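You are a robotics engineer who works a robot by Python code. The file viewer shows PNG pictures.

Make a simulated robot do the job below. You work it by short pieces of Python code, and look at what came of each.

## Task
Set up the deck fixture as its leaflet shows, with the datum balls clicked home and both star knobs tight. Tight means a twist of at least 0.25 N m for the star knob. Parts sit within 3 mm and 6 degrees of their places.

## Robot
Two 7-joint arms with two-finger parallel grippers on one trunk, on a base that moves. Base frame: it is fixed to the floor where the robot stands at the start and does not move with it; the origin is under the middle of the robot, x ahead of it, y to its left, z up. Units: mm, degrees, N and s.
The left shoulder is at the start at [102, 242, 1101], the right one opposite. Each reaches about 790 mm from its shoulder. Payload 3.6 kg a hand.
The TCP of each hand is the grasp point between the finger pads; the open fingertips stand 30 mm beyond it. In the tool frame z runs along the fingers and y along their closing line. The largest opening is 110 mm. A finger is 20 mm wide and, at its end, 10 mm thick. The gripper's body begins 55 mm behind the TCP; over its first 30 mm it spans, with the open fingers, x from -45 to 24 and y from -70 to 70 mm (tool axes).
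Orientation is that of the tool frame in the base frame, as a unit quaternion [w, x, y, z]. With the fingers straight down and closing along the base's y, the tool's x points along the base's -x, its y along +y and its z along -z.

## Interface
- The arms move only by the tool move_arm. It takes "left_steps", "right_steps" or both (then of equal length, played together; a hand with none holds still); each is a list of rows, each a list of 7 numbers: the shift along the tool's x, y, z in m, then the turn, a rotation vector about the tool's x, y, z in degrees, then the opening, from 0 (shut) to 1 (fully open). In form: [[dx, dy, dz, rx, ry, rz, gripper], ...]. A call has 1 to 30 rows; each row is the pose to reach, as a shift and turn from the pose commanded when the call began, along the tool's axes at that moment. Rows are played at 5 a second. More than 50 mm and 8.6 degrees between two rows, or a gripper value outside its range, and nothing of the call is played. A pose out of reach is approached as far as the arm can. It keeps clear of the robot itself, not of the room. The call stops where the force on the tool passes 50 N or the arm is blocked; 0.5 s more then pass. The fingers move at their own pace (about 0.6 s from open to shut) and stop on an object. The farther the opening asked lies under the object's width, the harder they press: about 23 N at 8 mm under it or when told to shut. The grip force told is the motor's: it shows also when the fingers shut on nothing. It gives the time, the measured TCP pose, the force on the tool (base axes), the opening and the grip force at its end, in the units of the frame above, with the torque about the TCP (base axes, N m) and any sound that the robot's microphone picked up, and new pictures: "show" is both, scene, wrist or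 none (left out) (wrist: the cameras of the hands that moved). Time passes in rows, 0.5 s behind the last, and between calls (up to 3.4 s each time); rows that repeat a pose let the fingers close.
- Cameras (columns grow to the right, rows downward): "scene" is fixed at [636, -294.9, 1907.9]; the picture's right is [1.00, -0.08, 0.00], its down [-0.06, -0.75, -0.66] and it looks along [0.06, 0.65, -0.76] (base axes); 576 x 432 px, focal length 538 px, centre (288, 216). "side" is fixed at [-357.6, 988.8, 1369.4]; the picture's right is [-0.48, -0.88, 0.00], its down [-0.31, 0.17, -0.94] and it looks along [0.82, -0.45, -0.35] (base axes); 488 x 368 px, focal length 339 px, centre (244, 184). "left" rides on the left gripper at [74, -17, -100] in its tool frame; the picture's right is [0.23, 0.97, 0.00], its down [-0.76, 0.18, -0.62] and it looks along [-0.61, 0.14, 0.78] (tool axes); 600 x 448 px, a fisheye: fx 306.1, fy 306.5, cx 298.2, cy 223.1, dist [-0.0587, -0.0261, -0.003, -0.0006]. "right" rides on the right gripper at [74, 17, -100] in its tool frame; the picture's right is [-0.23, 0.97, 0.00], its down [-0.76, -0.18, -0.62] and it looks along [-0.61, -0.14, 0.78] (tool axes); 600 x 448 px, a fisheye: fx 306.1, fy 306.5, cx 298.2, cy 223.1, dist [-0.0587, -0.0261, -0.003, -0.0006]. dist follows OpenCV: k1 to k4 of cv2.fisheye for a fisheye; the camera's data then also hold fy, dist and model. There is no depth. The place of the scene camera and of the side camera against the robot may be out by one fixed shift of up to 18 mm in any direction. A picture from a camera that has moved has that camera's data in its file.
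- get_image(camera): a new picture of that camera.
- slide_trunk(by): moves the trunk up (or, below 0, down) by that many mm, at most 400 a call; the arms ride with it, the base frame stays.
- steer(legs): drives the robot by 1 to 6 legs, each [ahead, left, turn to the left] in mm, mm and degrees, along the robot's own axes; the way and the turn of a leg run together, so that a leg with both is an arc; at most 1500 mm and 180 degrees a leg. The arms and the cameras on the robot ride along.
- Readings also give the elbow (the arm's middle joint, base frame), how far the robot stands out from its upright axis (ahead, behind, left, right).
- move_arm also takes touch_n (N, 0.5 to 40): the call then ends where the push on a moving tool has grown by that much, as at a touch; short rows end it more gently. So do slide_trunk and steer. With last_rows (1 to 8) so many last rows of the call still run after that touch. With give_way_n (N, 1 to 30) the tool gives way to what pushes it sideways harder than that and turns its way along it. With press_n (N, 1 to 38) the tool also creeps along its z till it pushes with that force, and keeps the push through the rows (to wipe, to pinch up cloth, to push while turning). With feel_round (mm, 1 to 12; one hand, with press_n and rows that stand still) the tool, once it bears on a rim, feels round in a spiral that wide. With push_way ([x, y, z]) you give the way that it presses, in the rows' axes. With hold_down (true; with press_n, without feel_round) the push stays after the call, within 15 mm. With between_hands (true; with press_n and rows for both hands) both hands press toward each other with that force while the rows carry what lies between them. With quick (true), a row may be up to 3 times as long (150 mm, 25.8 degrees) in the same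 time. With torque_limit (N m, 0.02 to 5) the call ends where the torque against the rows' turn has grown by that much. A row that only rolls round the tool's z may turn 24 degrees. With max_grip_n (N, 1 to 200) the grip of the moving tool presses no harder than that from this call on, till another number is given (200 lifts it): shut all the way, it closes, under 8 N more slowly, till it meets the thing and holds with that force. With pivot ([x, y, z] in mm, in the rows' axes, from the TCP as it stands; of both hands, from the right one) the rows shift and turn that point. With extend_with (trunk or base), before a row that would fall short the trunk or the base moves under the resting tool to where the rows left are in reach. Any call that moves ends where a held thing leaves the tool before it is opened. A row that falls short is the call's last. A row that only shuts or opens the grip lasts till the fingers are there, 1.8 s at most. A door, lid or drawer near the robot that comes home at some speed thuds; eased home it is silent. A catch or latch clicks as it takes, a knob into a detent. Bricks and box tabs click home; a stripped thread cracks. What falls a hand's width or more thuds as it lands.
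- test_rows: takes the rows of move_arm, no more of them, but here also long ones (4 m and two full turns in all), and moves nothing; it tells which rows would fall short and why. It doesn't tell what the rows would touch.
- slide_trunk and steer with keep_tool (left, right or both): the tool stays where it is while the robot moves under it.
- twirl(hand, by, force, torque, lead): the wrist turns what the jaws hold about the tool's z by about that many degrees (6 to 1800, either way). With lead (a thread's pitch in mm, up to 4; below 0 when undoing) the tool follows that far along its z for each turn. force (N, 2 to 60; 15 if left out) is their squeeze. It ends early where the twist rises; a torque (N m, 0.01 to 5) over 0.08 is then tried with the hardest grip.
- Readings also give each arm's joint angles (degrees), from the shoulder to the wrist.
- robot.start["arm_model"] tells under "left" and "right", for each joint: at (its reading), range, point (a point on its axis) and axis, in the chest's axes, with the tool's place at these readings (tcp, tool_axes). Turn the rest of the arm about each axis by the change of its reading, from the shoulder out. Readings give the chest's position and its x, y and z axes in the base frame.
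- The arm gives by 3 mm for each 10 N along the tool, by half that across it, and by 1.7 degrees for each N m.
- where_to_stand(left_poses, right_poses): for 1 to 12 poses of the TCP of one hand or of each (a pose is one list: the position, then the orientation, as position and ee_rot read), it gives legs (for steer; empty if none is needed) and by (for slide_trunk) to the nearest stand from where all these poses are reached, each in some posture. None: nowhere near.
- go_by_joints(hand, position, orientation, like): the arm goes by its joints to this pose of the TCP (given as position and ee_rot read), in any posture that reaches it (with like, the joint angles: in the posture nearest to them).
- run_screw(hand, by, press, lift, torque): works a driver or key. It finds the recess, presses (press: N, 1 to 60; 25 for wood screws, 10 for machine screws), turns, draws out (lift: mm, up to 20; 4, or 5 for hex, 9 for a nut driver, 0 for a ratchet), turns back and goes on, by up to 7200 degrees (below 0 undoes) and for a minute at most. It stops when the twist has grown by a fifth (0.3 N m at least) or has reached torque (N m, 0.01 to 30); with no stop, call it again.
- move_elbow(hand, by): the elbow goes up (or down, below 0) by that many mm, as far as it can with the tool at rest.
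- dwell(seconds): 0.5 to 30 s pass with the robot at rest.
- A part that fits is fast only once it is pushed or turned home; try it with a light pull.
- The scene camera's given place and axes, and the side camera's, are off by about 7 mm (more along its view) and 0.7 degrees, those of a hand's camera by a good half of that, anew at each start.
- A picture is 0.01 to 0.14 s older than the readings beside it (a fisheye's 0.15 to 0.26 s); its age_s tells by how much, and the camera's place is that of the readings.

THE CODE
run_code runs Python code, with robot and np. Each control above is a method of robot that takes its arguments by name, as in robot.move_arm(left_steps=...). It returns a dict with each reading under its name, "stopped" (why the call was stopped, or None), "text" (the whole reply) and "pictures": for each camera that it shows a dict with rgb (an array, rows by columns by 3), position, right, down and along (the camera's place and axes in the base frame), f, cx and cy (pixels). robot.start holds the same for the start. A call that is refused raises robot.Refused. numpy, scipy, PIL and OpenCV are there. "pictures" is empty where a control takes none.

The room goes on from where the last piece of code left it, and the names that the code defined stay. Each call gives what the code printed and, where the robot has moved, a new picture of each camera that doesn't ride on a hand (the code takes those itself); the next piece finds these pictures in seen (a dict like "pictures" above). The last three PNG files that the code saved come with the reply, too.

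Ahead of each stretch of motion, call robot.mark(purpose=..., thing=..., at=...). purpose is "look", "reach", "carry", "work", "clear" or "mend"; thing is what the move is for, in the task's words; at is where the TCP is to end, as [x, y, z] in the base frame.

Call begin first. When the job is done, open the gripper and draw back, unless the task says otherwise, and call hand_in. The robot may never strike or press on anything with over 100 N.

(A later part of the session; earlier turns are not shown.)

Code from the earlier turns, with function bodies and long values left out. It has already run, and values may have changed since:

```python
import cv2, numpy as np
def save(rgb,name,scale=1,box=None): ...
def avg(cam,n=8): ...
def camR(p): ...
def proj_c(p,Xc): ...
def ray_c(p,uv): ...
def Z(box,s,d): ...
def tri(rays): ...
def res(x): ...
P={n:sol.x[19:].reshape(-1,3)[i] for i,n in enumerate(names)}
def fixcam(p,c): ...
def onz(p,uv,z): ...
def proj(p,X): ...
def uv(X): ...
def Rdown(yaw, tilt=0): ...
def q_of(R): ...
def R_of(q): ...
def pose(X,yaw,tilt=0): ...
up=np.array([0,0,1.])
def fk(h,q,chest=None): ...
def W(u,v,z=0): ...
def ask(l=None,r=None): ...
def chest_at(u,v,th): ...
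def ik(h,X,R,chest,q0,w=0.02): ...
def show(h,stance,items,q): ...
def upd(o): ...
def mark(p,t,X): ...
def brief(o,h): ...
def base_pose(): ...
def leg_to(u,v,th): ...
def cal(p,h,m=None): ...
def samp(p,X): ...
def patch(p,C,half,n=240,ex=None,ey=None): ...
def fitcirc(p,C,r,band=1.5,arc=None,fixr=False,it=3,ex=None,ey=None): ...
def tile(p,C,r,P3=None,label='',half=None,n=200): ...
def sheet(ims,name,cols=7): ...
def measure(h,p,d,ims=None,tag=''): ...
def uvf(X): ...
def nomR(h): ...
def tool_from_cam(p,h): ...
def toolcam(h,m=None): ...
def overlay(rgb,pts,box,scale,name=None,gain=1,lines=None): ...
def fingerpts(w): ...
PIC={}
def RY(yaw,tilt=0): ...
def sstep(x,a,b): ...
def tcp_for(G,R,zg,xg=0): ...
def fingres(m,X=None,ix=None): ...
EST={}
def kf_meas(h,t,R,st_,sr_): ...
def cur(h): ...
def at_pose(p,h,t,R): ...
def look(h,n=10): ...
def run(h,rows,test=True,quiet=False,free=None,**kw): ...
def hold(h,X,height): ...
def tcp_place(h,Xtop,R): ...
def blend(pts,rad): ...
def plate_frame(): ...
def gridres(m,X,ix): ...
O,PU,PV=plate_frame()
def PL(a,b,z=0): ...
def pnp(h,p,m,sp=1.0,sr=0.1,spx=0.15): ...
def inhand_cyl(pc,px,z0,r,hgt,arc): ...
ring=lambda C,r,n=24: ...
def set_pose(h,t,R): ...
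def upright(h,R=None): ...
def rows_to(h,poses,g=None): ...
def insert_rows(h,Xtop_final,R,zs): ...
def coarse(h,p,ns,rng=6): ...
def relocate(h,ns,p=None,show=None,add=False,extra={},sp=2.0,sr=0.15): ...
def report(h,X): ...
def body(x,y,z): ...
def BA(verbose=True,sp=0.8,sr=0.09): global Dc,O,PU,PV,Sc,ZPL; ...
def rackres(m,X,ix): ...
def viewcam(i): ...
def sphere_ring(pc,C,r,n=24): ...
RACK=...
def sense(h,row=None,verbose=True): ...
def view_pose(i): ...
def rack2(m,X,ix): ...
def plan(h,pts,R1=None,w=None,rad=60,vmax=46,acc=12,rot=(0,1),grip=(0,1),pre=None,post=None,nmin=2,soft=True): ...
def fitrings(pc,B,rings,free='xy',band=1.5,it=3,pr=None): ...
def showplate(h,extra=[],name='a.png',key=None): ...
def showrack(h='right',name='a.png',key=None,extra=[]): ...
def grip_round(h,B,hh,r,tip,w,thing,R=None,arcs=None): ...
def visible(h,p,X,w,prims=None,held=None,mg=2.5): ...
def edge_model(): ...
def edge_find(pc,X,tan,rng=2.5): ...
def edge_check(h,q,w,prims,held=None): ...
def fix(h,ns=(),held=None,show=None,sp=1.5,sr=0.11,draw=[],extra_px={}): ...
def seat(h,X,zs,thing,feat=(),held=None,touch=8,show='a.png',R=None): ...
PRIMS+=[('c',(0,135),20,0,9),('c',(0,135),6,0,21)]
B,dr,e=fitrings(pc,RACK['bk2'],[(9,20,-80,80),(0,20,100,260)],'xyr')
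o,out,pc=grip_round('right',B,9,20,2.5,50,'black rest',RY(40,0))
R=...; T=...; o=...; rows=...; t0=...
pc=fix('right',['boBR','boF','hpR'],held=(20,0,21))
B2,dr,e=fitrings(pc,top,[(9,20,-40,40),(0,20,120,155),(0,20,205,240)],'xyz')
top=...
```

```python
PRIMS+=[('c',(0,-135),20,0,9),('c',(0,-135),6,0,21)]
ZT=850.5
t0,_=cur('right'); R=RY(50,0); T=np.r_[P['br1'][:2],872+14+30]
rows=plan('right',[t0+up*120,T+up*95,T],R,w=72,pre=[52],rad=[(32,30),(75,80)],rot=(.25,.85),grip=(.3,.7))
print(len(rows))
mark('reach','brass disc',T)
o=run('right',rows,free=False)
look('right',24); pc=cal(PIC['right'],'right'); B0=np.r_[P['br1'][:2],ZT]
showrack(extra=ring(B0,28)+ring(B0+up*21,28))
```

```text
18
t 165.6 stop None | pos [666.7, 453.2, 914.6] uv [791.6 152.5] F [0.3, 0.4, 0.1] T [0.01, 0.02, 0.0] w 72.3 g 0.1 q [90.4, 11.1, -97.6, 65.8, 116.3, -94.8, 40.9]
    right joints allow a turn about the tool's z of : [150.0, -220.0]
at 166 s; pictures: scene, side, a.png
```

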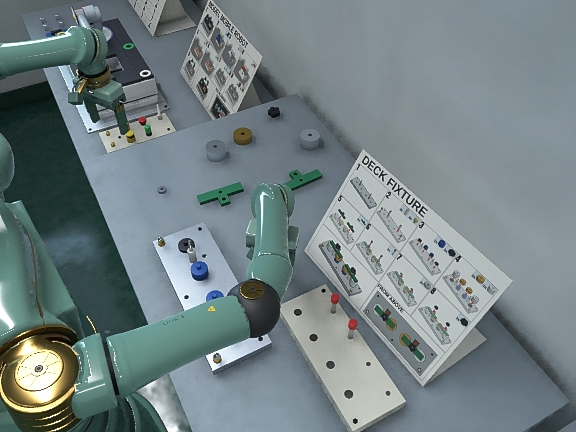

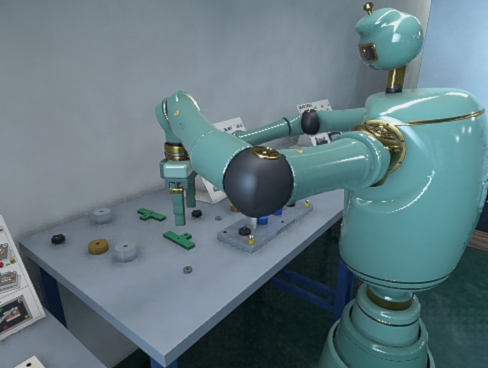

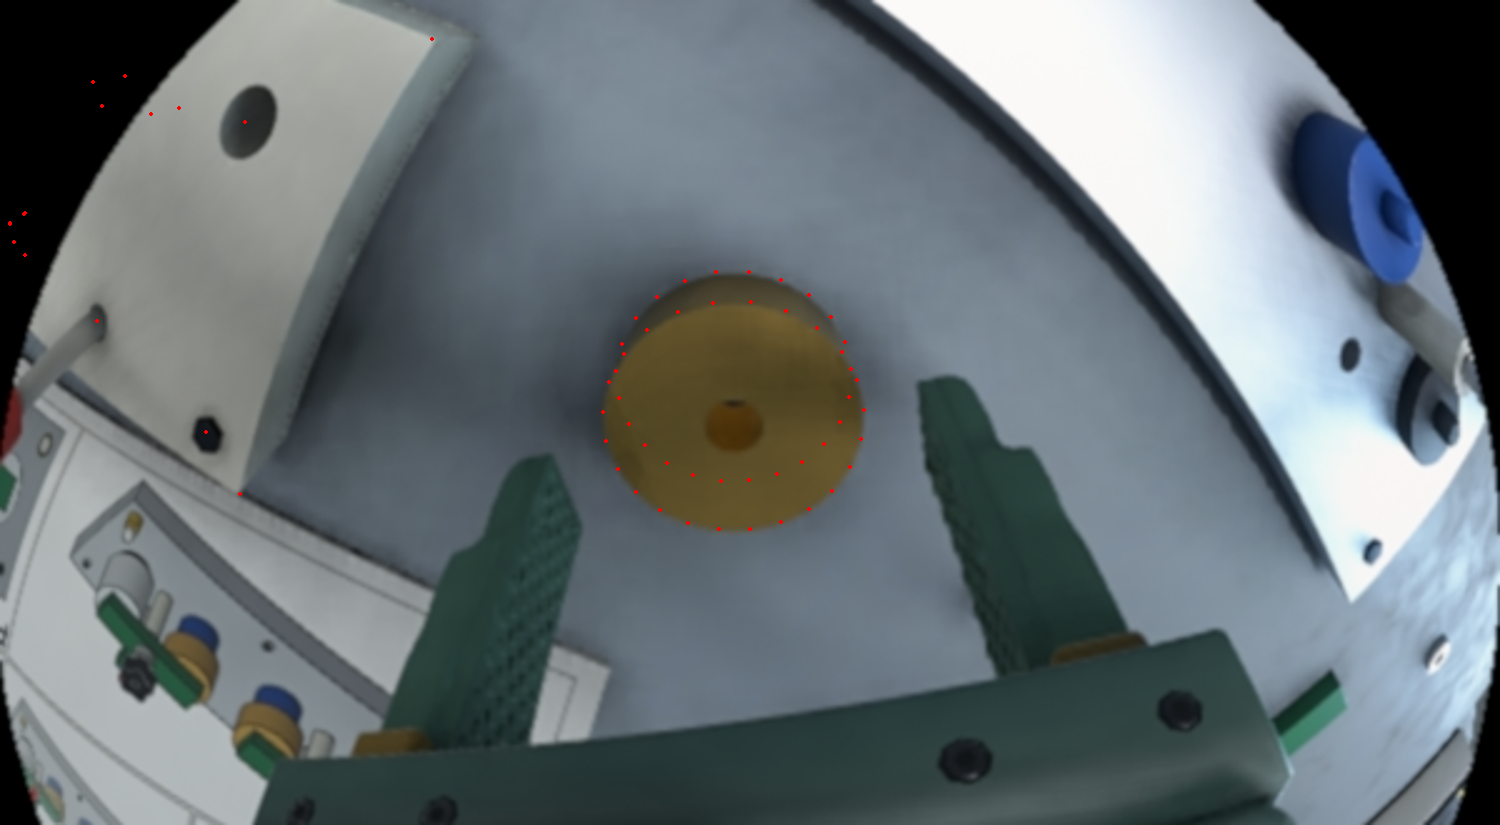

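```python
m=relocate('right',['rbL','hpL','boBL'],sp=1.0,sr=0.1); pc=cal(PIC['right_fix'],'right')
Ct,r,e,_=fitcirc(pc,P['br1'],28); print('top',uvf(Ct),r,e); Ch,rh,e,_=fitcirc(pc,Ct,6.2); print('hole',uvf(Ch),rh)
for hh in (20,21,22):
    B,dr,e=fitrings(pc,np.r_[Ct[:2],ZT],[(hh,28,-80,80),(0,28,100,260)],'xyz'); print(hh,uvf(B),dr,e)
B,dr,e=fitrings(pc,np.r_[Ct[:2],ZT],[(21,28,-80,80),(0,28,100,260)],'xyr'); print(uvf(B),dr,e)
o,out,pc=grip_round('right',B,21,28,5,66,'brass disc',RY(50,0))
Ch,rh,e,_=fitcirc(pc,out['xyz']+up*21,6.2); print('hole',uvf(Ch),rh)
hold('right',out['xyz'],0)
overlay(PIC['right']['rgb'],proj(pc,ring(out['xyz'],28,36)+ring(out['xyz']+up*21,28,36)+ring(out['xyz']+up*21,6.2,12)),(200,110,400,270),5,'a.png',1.4)
```

```text
pnp shift [-0.26 -0.72 -0.15 -0.04 -0.01 -0.04] sd [0.3  0.16 0.13 0.09 0.09 0.05] rms px 0.12
top [791.9 151.7 871.8] 27.743959089570534 0.07198979542450322
hole [791.9 151.7 871.8] 6.232071310496753
20 [792.  151.8 851.1] -0.0 0.067
21 [792.3 152.  849.6] -0.0 0.067
22 [792.7 152.2 848.1] -0.0 0.067
[792.  151.7 850.5] -0.19 0.066
t 167.7 stop None | pos [667.2, 451.1, 884.2] uv [791.2 150.4] F [-0.1, -0.2, 0.4] T [0.0, 0.0, 0.03] w 55.1 g 23.1 q [87.2, 10.6, -98.1, 64.3, 111.9, -91.5, 38.9]
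    left_mean force : [0.21, 0.49, 0.09]
    right_mean force : [-0.48, -0.37, -0.17]
    right joints allow a turn about the tool's z of : [150.0, -210.0]
   vs cmd: read [-0.2 -1.5 -1.3] [-0.05 -0.32  0.28] cam [-0.8  0.7 -0.8] [ 0.   -0.26  0.22]
xy [792.5 152.6 850.5] -0.0 0.1
xyz [792.6 152.7 850.2] -0.0 0.065
hole [792.9 152.8 871.2] 6.240334117893186
held top in tool [-1.5   0.09 34.69]
at 168 s; pictures: scene, side, a.png
```

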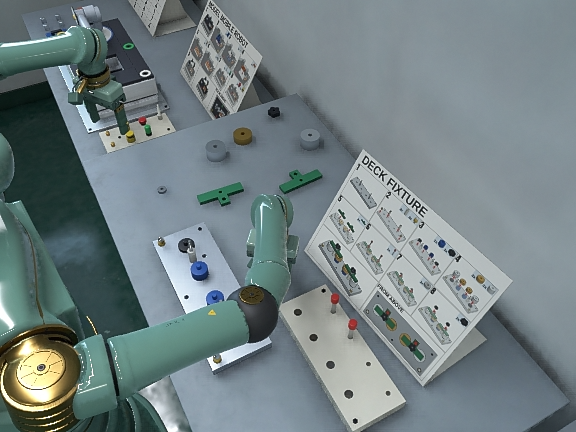

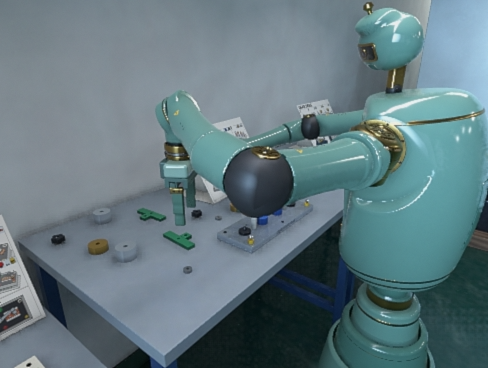

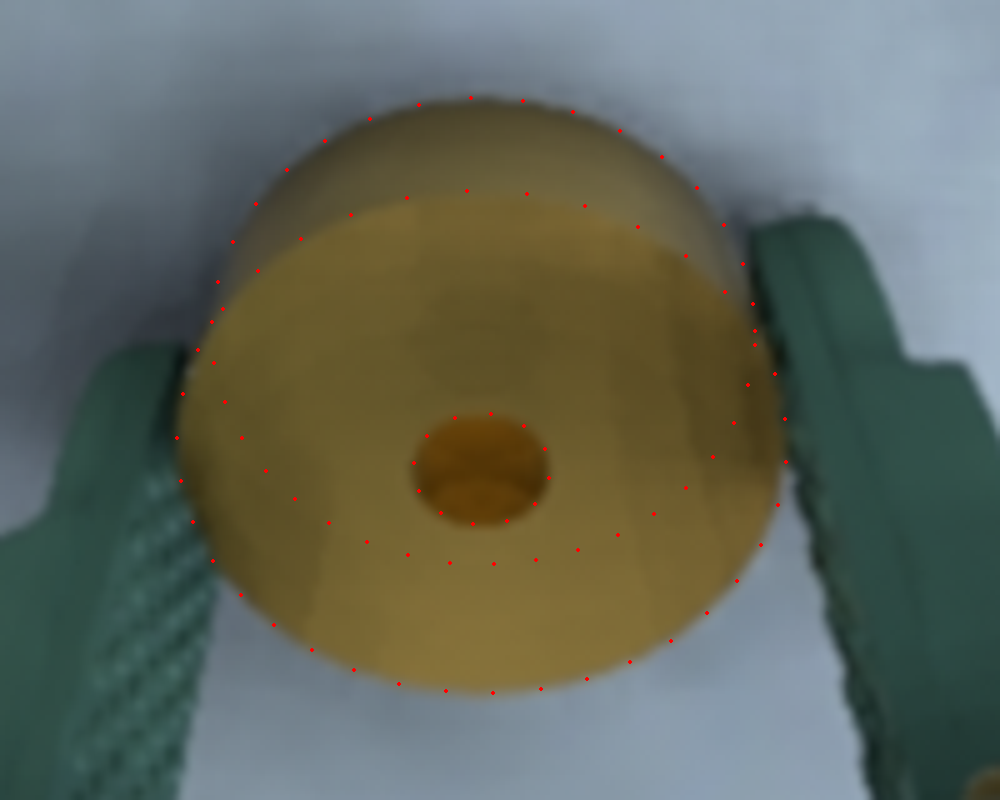

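```python
R=upright('right',RY(50,0)); T=tcp_place('right',PL(0,-45,47),R); t0,_=cur('right')
rows=plan('right',[t0+up*110,T+up*40,T],R,rad=[(75,70),(60,32)],rot=(.2,.8))
mark('carry','brass disc',T)
o=run('right',rows)
look('right',24)
pc=fix('right',['boBR','boF'],held=(28,0,21),show='a.png')
top,bot=report('right',PL(0,-45,23))
B2,dr,e=fitrings(pc,top,[(21,28,-40,40),(0,28,120,240)],'xyz'); print('slip',uvf(B2-top),e)
Ch,rh,e,_=fitcirc(pc,top+up*21,6.2); print('hole',uvf(Ch-top-up*21),rh)
```

```text
t 170.5 stop None | pos [530.7, 368.9, 955.4] uv [633.3 128.9] F [0.2, 0.0, -4.2] T [0.0, 0.0, -0.01] w 55.1 g 23.0 q [99.0, 24.1, -102.7, 112.8, 114.5, -93.9, 73.8]
    right joints allow a turn about the tool's z of : [130.0, -280.0]
   vs cmd: read [-1.1 -0.1  2.1] [-0.01  0.1   0.28] cam [-0.8  0.4 -0.3] [-0.04  0.01  0.23]
fix shift [ 1.16 -0.77  1.29 -0.06  0.1   0.01] sd [0.35 0.31 0.23] {'F': (52, 0.04), 'B': (22, -0.07), 'R': (23, 0.07)} {'boBR': 0.27, 'boF': 0.11}
axis [0.0024 0.0015 1.    ] bottom [ 0.  -0.8 26.1] top [ 0.  -0.8 26.1]
slip [-0.1 -0.1  0.1] 0.129
hole [0.3 0.2 0. ] 6.273176645719738
at 171 s; pictures: scene, side, a.png
```

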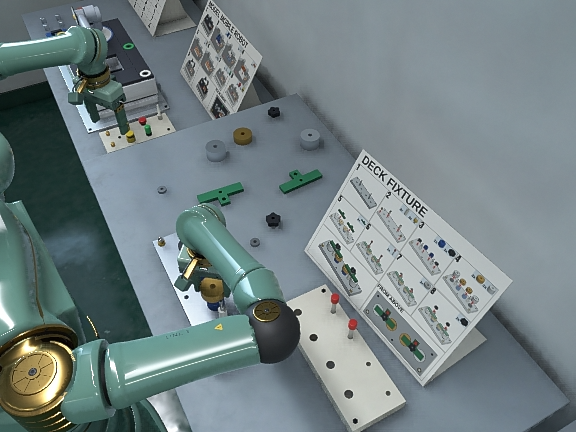

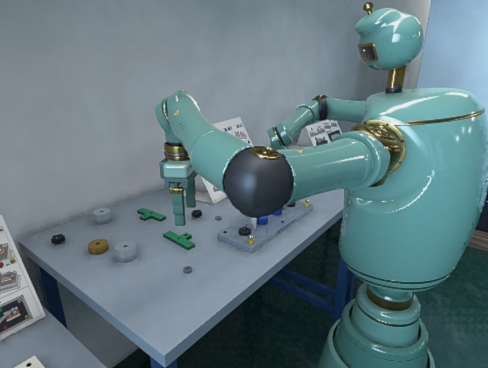

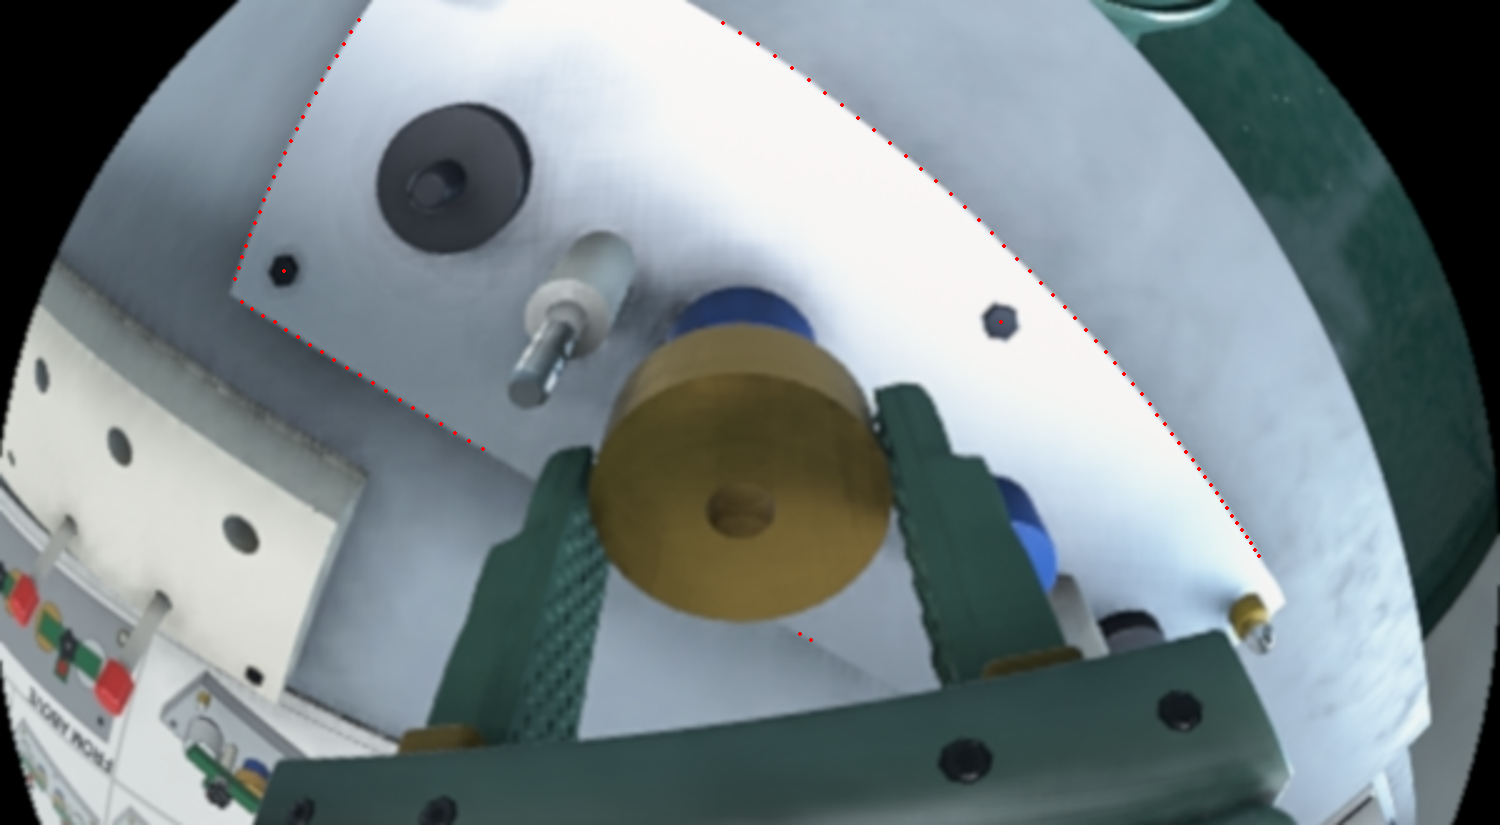

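```python
B3,dr,e=fitrings(pc,PL(0,-45),[(0,20,130,230)],'xy'); print('blue R',uvf(B3-PL(0,-45)),e)
B4,dr,e=fitrings(pc,PL(0,-135),[(9,20,-80,80),(0,20,100,260)],'xyr'); print('black R',uvf(B4-PL(0,-135)),dr,e)
X=PL(0,-45,23)+0.6*(B3-PL(0,-45))
top,bot=seat('right',X,[22,18.5,15.5,13,10.5,8,5,2,0,-2,-3.5],'brass disc',['boBR','boF'],held=(28,0,21))
```

```text
blue R [ 0.9 -0.6 -0. ] 0.064
black R [-0.2 -0.6  0. ] -0.25 0.034
t 173.2 stop stopped in row 11 (right hand): the force on the tool changed by as much as was asked; the commanded pose now lies on the row's line, as far along as the tool got | pos [531.7, 368.9, 931.3] uv [634.3 128.5] F [-0.6, 1.2, -3.8] T [-0.04, 0.03, 0.0] w 55.1 g 23.0 q [95.9, 23.8, -103.8, 111.5, 110.5, -92.3, 72.9]
    right joints allow a turn about the tool's z of : [130.0, -270.0]
    stopped in row 11 (right hand) : the force on the tool changed by as much as was asked; the commanded pose now lies on the row's line, as far along as the tool got
fix shift [ 1.48 -0.37  0.32 -0.1   0.15  0.03] sd [0.27 0.27 0.2 ] {'F': (46, 0.01), 'B': (21, -0.07), 'R': (23, 0.06)} {'boBR': 0.3, 'boF': 0.07}
axis [0.0036 0.0011 1.    ] bottom [ 0.3 -0.3  2.1] top [ 0.3 -0.3  2.1]
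at 173 s; pictures: scene, side, a.png
```

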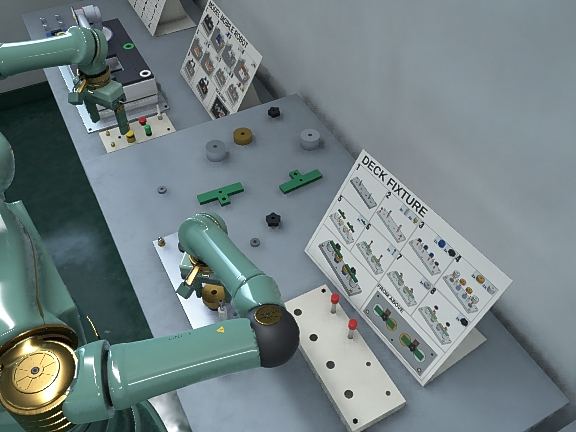

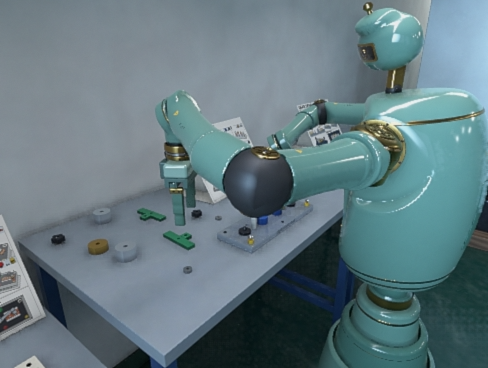

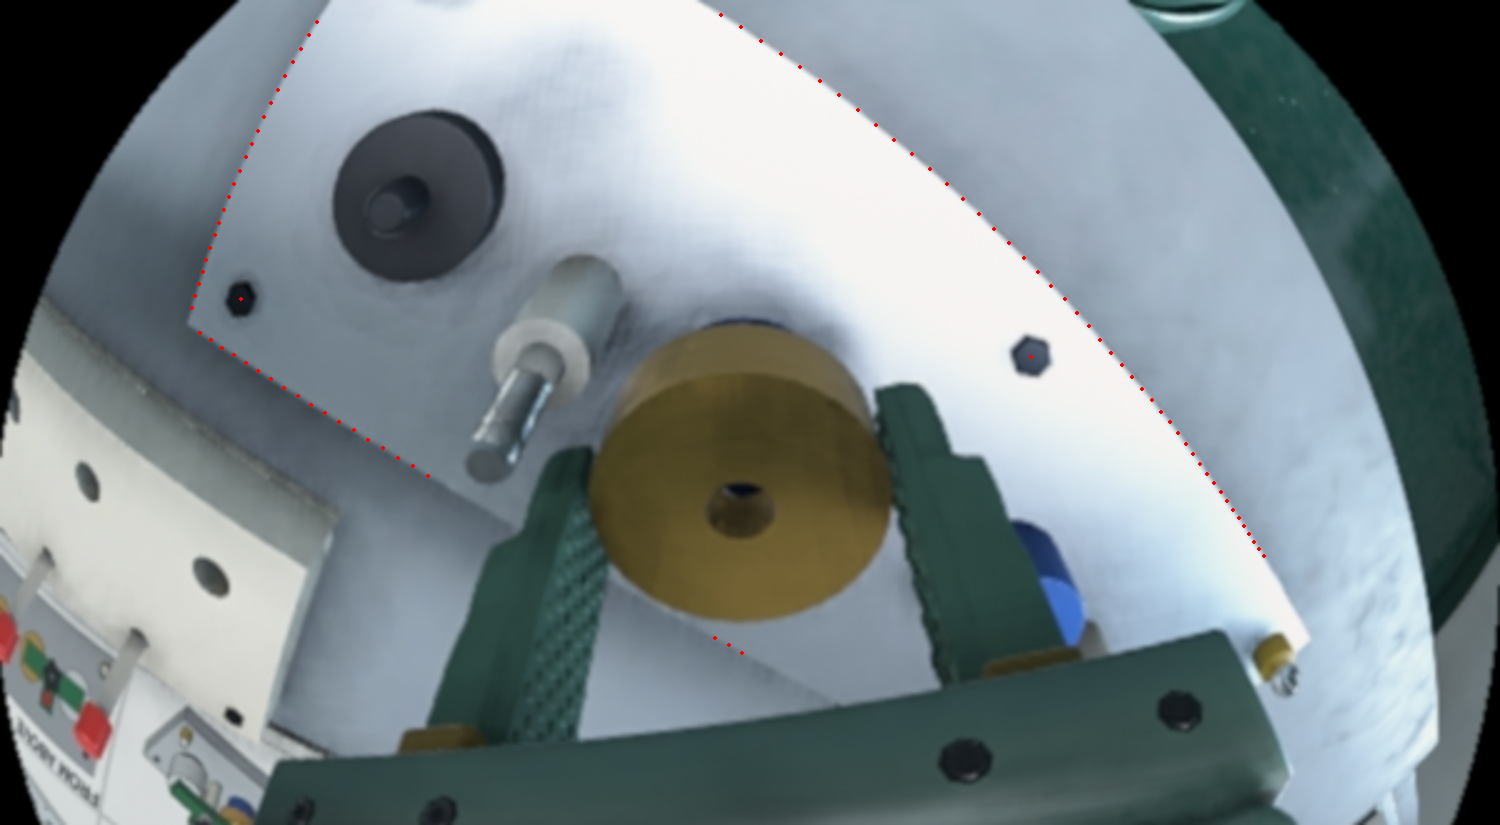

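```python
t0,_=cur('right'); T=body(340,-320,1070)
rows=plan('right',[t0+up*120,T],RY(15,0),w=50,pre=[68],rad=[(55,90)],rot=(.3,1),grip=(.5,1),soft=False)
rows[0][2]=0.0015; rows=[[0,0,0.0015,0,0,0,0]]+rows
mark('clear','brass disc',T)
o=run('right',rows,free=False)
look('right',16); RP=PIC['right']
lg=leg_to(296,425,-45); print(lg)
mark('reach','brass disc',W(868,428,1090))
o=upd(robot.steer(legs=[lg])); brief(o,'left'); print(o['robot x, y, heading'],o['right_position'])
b,hd,cp=base_pose(); print(uv(np.r_[b,0]),hd-23.3)
sense('left'); sense('right')
look('left',12); pc=cal(PIC['left'],'left')
overlay(PIC['left']['rgb'],proj(pc,[P[n] for n in('br2','g1','g2','c1','c2','k1','k2','w2','c1t','c2t')]),(0,0,600,330),2.5,'a.png')
save(RP['rgb'],'b.png',2.5,(0,0,600,330))
```

```text
t 176.6 stop None | pos [612.5, 120.6, 1070.5] uv [ 610.3 -131.5] F [-0.1, -0.4, -0.8] T [0.01, -0.05, 0.0] w 50.0 g 0.0 q [126.6, 77.1, -108.8, 133.4, 137.9, -112.8, 84.8]
    right joints allow a turn about the tool's z of : [90.0, -260.0]
[-36.11018922972622, 296.0685106633663, -51.96509809584197]
t 179.4 stop None | pos [621.6, 729.4, 1090.2] uv [859.4 424. ] F [0.1, -1.0, -0.6] T [0.03, 0.02, -0.01] w 80.2 g 0.1 q [116.4, 80.0, -96.7, 113.3, 141.1, -124.0, 102.5]
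[99.1, 498.8, -21.9] [298.9, 75.6, 1070.4]
[288. 419.   0.] -45.342928955158385
at 179 s; pictures: scene, side, a.png, b.png
```

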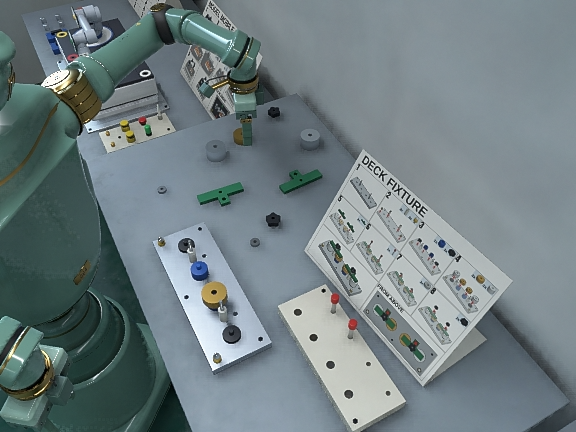

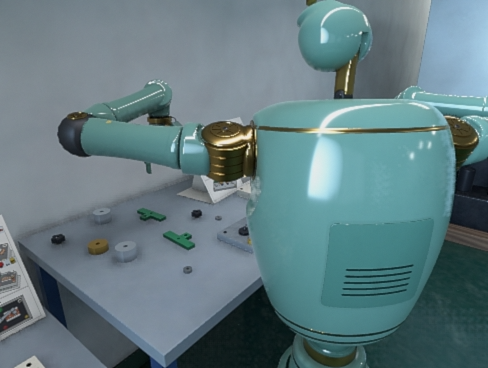

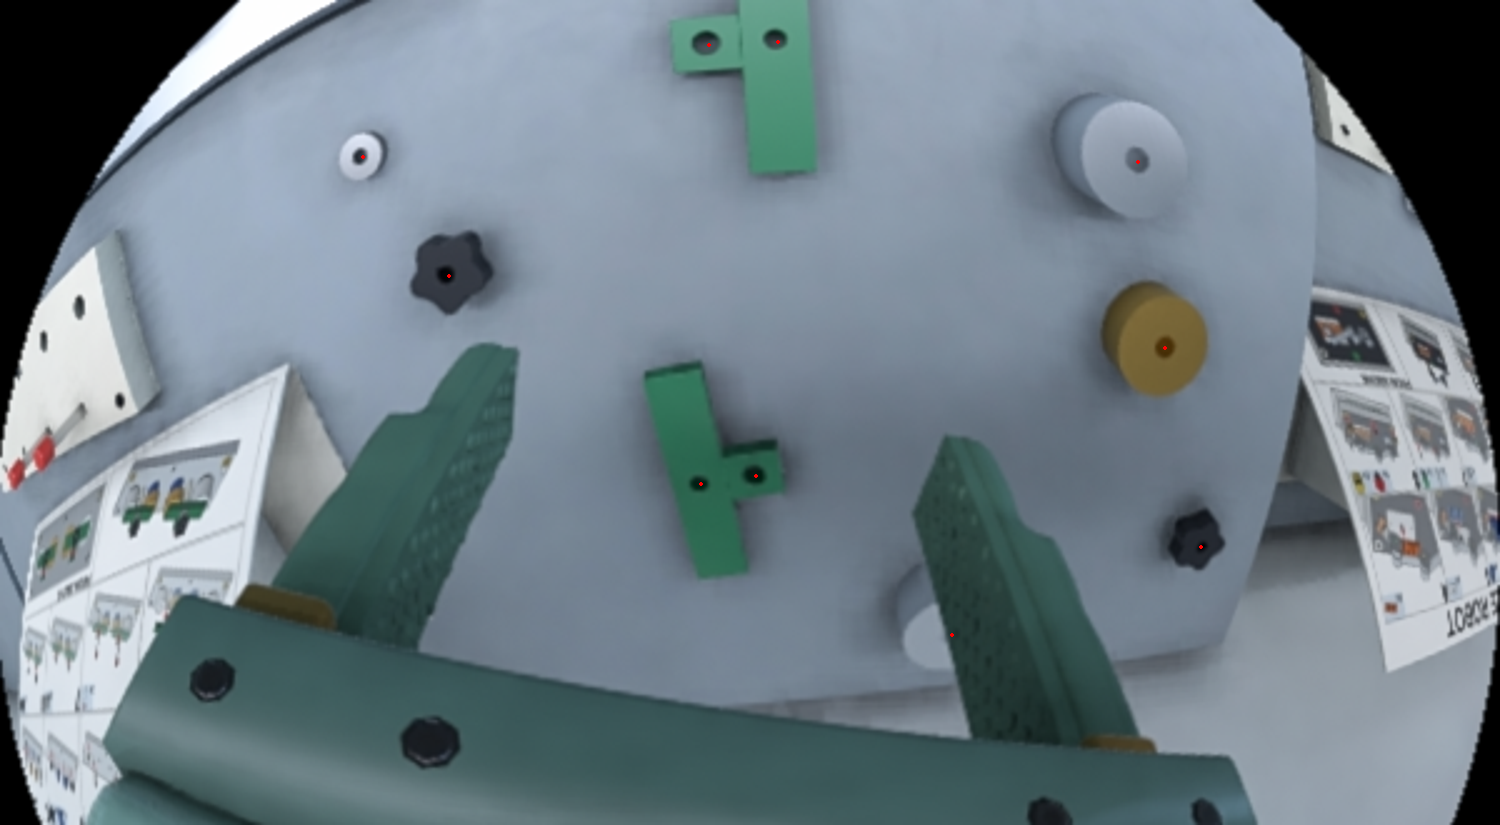

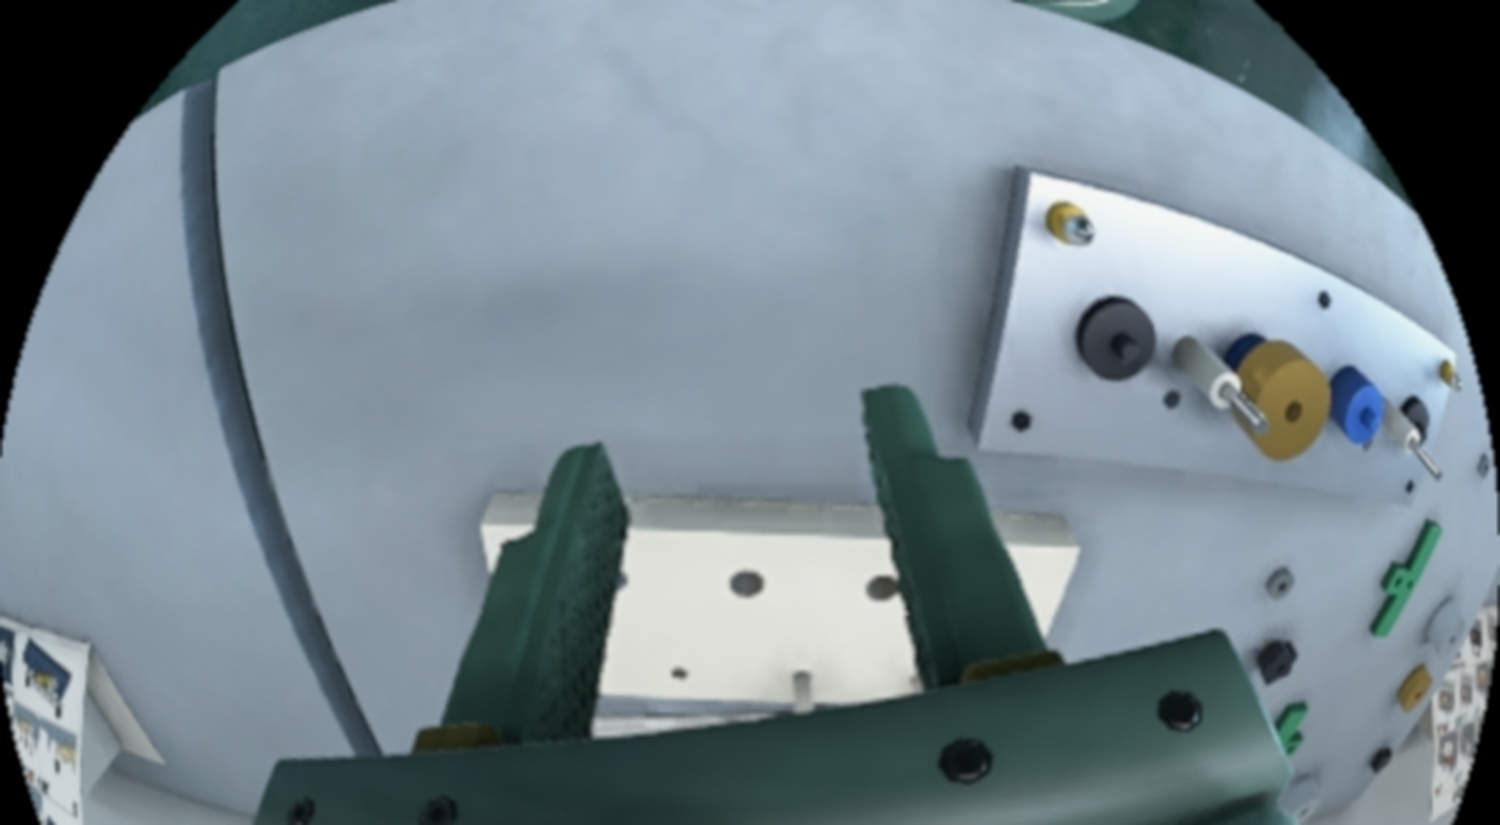

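```python
PRIMS+=[('c',(0,-45),28,23,45)]
keep=EST['right']; PIC['right']=RP; pc=fix('right',['boBR','boF','hpR'],sp=3); EST['right']=keep
Ct,r,e,_=fitcirc(pc,PL(0,-45,44),6.2,band=2.5); px=proj(pc,Ct)[0]
for z in (43,44,45,46): print(z,uvf(onz(pc,px,O[2]+z)-PL(0,-45)))
R=RY(-20,0); T=np.r_[P['br2'][:2],872+14+30]
rows=plan('left',[T+up*90,T],R,w=72,rad=[(140,75)],rot=(0,.85),grip=(0,.7))
print(len(rows))
mark('reach','brass disc',T)
o=run('left',rows)
look('left',16); pc=cal(PIC['left'],'left'); B0=np.r_[P['br2'][:2],ZT]
overlay(PIC['left']['rgb'],proj(pc,ring(B0,28)+ring(B0+up*21,28)+[P[n] for n in('g1','g2','c1','c2','k1','k2','c2t')]),(0,0,600,330),2.5,'a.png')
```

```text
fix shift [ 1.33 -1.75 -2.17  0.7   0.18  0.74] sd [1.67 0.52 1.47] {'F': (60, 0.14), 'B': (27, -0.15), 'L': (12, -1.39), 'R': (26, -0.06)} {'boBR': 0.38, 'boF': 1.13, 'hpR': 0.78}
43 [ 2.6  4.6 43. ]
44 [ 2.2  3.6 44. ]
45 [ 1.8  2.5 45. ]
46 [ 1.3  1.4 46. ]
15
t 182.7 stop None | pos [607.7, 947.8, 914.6] uv [933.  630.1] F [0.2, 0.9, 0.6] T [-0.02, 0.02, 0.01] w 72.4 g 0.1 q [107.4, 102.4, -115.1, 96.2, 112.3, -89.0, 46.3]
    left joints allow a turn about the tool's z of : [220.0, -120.0]
   vs cmd: read [-0.8  1.8 -1.4] [-0.    0.   -0.09] cam [-0.   1.3  0.3] [ 0.04 -0.18 -0.05]
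at 183 s; pictures: scene, side, a.png
```

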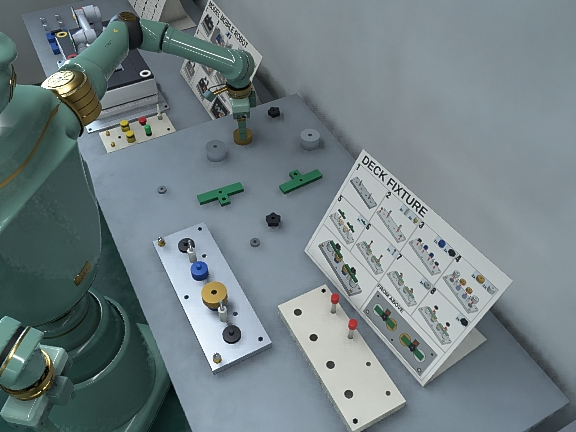

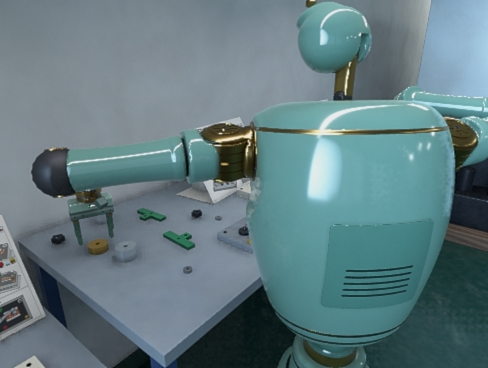

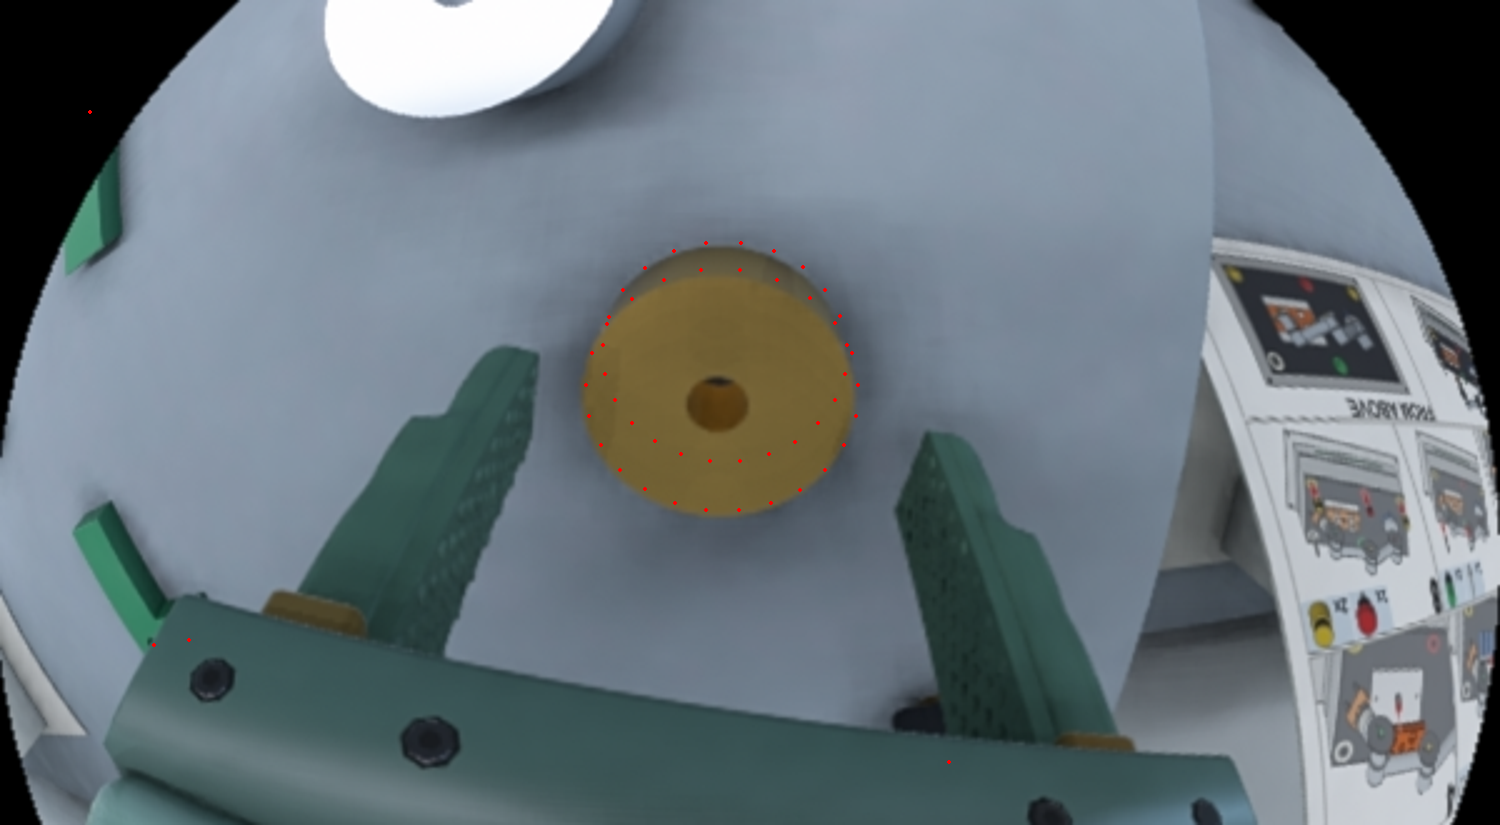

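```python
PIC['left_fix']=None
Ch,rh,e,_=fitcirc(pc,P['br2'],6.2,band=2.5); Ct,r,e,_=fitcirc(pc,Ch,28); print('top',uvf(Ct),r,e,'hole',uvf(Ch),rh)
for hh in (20,21,22,23):
    B,dr,e=fitrings(pc,np.r_[Ct[:2],ZT],[(hh,28,-80,80),(0,28,100,260)],'xyz'); print(hh,uvf(B),dr,e)
B,dr,e=fitrings(pc,np.r_[Ct[:2],ZT],[(21.5,28,-80,80),(0,28,100,260)],'xyr'); print(uvf(B),dr,e)
o,out,pc=grip_round('left',B,21.5,28,5,66,'brass disc',RY(-20,0))
for hh in (21,22):
    B2,dr,e=fitrings(pc,out['xyz'],[(hh,28,-45,45),(hh,28,120,240),(0,28,120,240)],'xyz'); print(hh,uvf(B2),dr,e)
Ch,rh,e,_=fitcirc(pc,out['xyz']+up*21.5,6.2); print('hole',uvf(Ch),rh)
hold('left',out['xyz'],0)
overlay(PIC['left']['rgb'],proj(pc,ring(out['xyz'],28,36)+ring(out['xyz']+up*21.5,28,36)+ring(out['xyz']+up*21.5,6.2,12)),(200,100,400,260),5,'a.png',1.4)
```

```text
top [934.2 627.2 871.8] 28.021922315279696 0.06941795825172972 hole [934.3 627.2 871.8] 6.31195275422012
20 [933.6 627.3 852.6] -0.0 0.066
21 [933.9 627.3 851.2] -0.0 0.067
22 [934.2 627.2 849.8] -0.0 0.067
23 [934.5 627.1 848.4] 0.0 0.069
[934.1 627.2 850.5] 0.01 0.067
t 184.6 stop None | pos [609.4, 946.5, 884.9] uv [934.1 628.3] F [-0.1, -0.9, 0.8] T [0.02, 0.02, -0.02] w 55.1 g 22.7 q [105.1, 99.7, -119.2, 94.2, 110.0, -80.9, 43.8]
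    left_mean force : [-0.63, 0.81, 0.31]
    right_mean force : [0.15, -0.27, -0.13]
    left joints allow a turn about the tool's z of : [220.0, -130.0]
   vs cmd: read [-0.4  1.  -0.6] [ 0.11  0.12 -0.09] cam [ 0.6  1.  -0.3] [ 0.13 -0.08  0.02]
xy [933.9 627.9 850.5] -0.0 0.087
xyz [934.  627.9 850.3] -0.0 0.064
21 [934.  627.9 850.9] -0.0 0.098
22 [934.2 627.9 849.6] 0.0 0.066
hole [934.1 627.9 871.8] 6.298965150163307
held top in tool [ 0.33 -0.04 34.9 ]
at 185 s; pictures: scene, side, a.png
```

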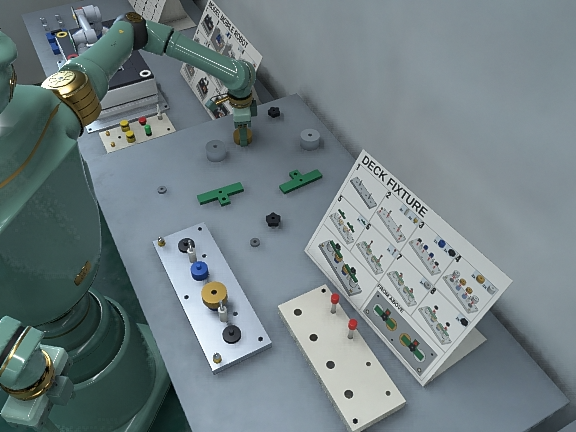

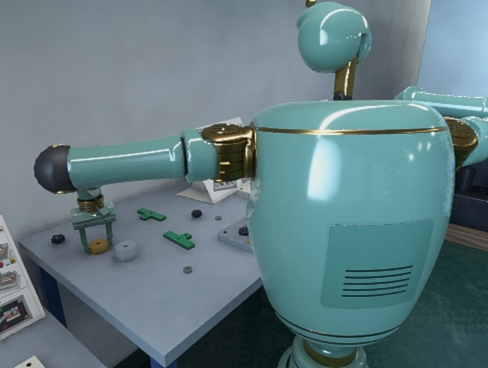

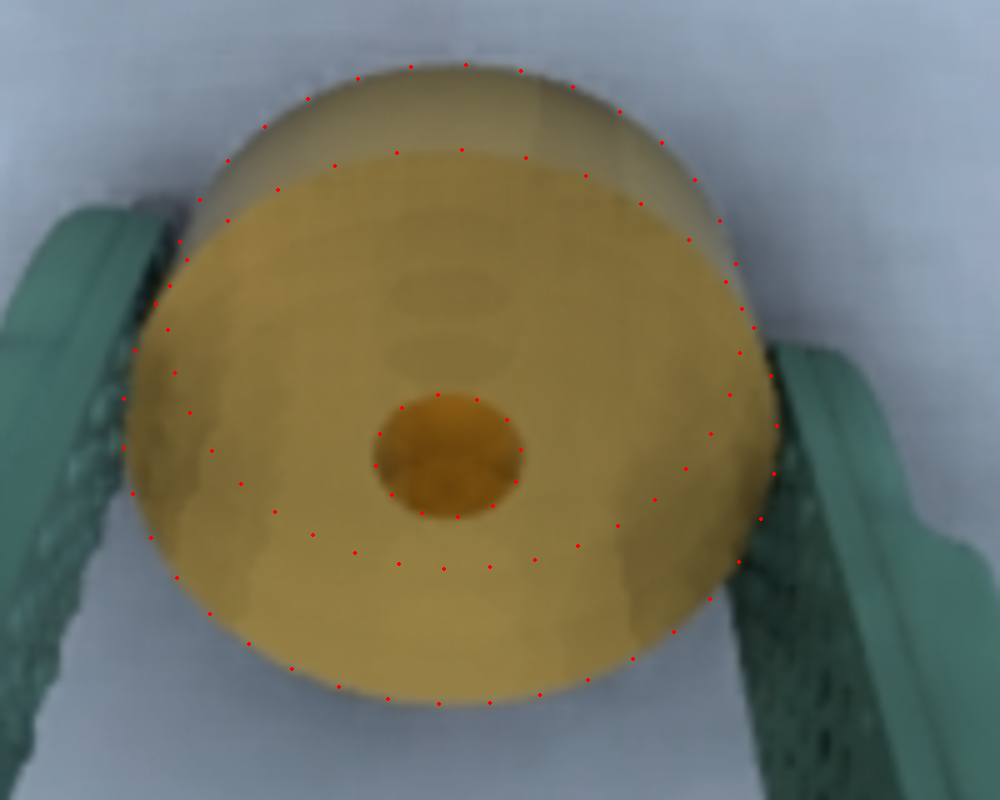

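```python
hold('left',B2,0)
R=upright('left',RY(-50,0)); T=tcp_place('left',PL(0,45,48),R); t0,_=cur('left')
rows=plan('left',[t0+up*130,T+up*72,T],R,rad=[(80,80),(50,32)],rot=(.2,.8))
print(len(rows))
mark('carry','brass disc',T)
o=run('left',rows)
look('left',16)
pc=fix('left',['boF'],held=(28,0,22),show='a.png')
top,bot=report('left',PL(0,45,24))
B2,dr,e=fitrings(pc,top,[(22,28,-40,40),(0,28,120,240)],'xyz'); print('slip',uvf(B2-top),e)
Ch,rh,e,_=fitcirc(pc,top+up*22,6.2); print('hole',uvf(Ch-top-up*22),rh)
B3,dr,e=fitrings(pc,PL(0,45),[(0,20,130,230)],'xy'); print('blue L',uvf(B3-PL(0,45)),e)
```

```text
held top in tool [ 1.500e-01 -1.000e-02  3.558e+01]
23
t 189.3 stop None | pos [497.5, 452.6, 957.3] uv [636.  218.9] F [0.1, 0.0, -4.8] T [0.02, 0.02, 0.02] w 55.1 g 22.8 q [99.5, 32.8, -103.2, 120.0, 113.2, -93.8, 111.4]
    left joints allow a turn about the tool's z of : [310.0, -90.0]
   vs cmd: read [ 0.7 -0.3  2.1] [-0.46  0.02  0.46] cam [ 1.9 -0.9  3.8] [-0.4  -0.03  0.34]
fix shift [ 0.64 -0.01 -0.52 -0.04 -0.02  0.04] sd [0.2  0.3  0.19] {'F': (49, -0.01), 'B': (19, -0.01), 'L': (18, -0.0)} {'boF': 0.07}
axis [-5.0e-04  7.5e-03  1.0e+00] bottom [ 1.3 -1.4 26. ] top [ 1.3 -1.4 26. ]
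slip [ 0.1  0.  -0.1] 0.07
hole [0.1 0.1 0. ] 6.330470874915709
blue L [-0.1  0.3 -0. ] 0.064
at 189 s; pictures: scene, side, a.png
```

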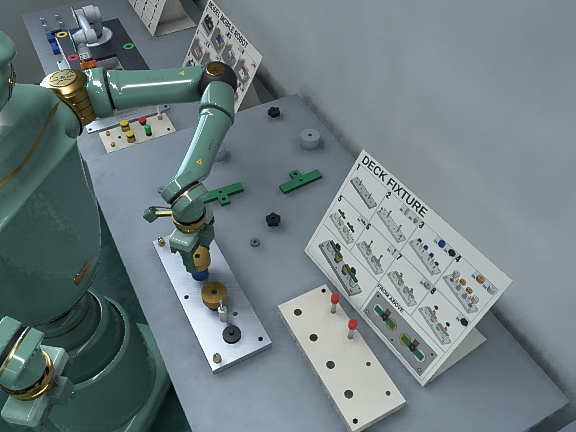

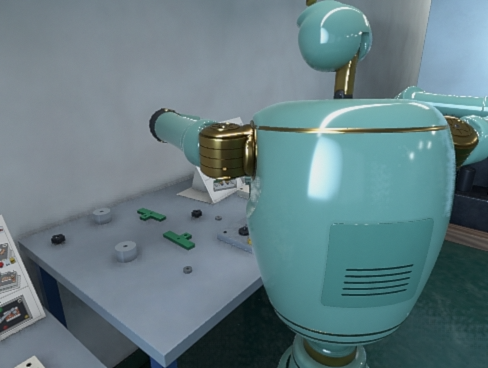

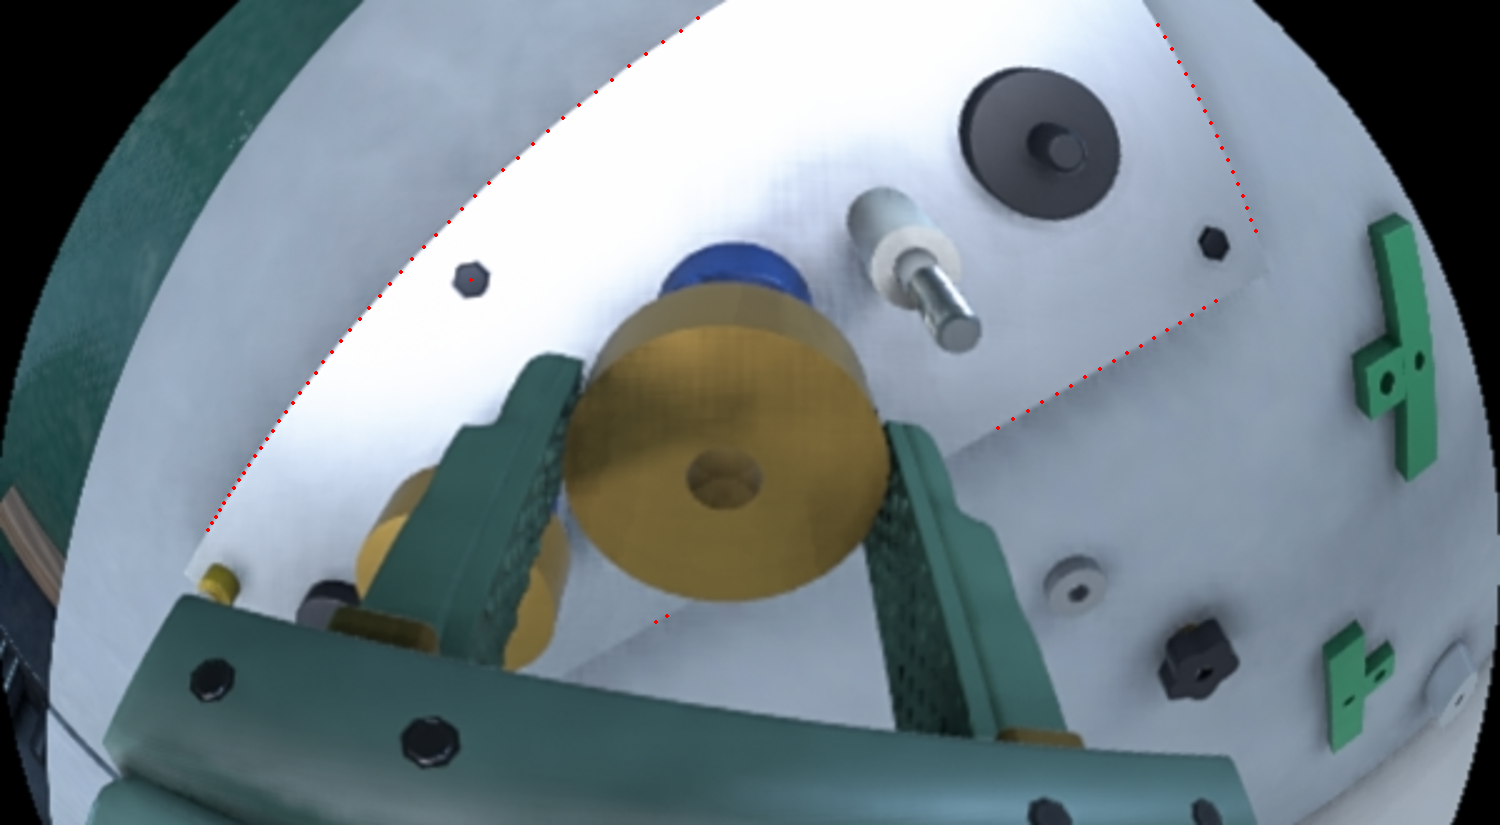

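```python
for hh in (9,10):
    B4,dr,e=fitrings(pc,PL(0,135),[(hh,20,-80,80),(0,20,100,260)],'xyr'); print('black L',hh,uvf(B4-PL(0,135)),dr,e)
C,r,e,_=fitcirc(pc,P['tL'],3.3,band=1.0); print('stud top',uvf(C-P['tL']),r)
X=PL(0,45.2,24)
top,bot=seat('left',X,[22,18.5,15.5,13,10.5,8,5,2,0,-2,-3.5,-5],'brass disc',['boF','boBL'],held=(28,0,22))
```

```text
black L 9 [0.8 0.6 0. ] -0.14 0.066
black L 10 [ 0.6  0.4 -0. ] -0.34 0.067
stud top [-0.4 -0.   0. ] 3.525899991452749
t 192.2 stop stopped in row 12 (left hand): the force on the tool changed by as much as was asked; the commanded pose now lies on the row's line, as far along as the tool got | pos [496.3, 452.8, 931.7] uv [634.9 219.6] F [0.1, -0.4, -4.3] T [0.0, 0.0, 0.01] w 55.1 g 23.0 q [96.2, 32.0, -104.7, 118.8, 109.0, -92.4, 110.7]
    left joints allow a turn about the tool's z of : [310.0, -70.0]
    stopped in row 12 (left hand) : the force on the tool changed by as much as was asked; the commanded pose now lies on the row's line, as far along as the tool got
fix shift [ 0.91  0.11 -0.68 -0.03  0.01 -0.03] sd [0.14 0.25 0.17] {'F': (41, -0.07), 'B': (17, -0.0), 'L': (12, 0.0)} {'boF': 0.17, 'boBL': 0.13}
axis [-4.0e-04 -1.8e-03  1.0e+00] bottom [ 0.3 -0.6 -0.1] top [ 0.3 -0.6 -0.1]
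at 192 s; pictures: scene, side, a.png
```

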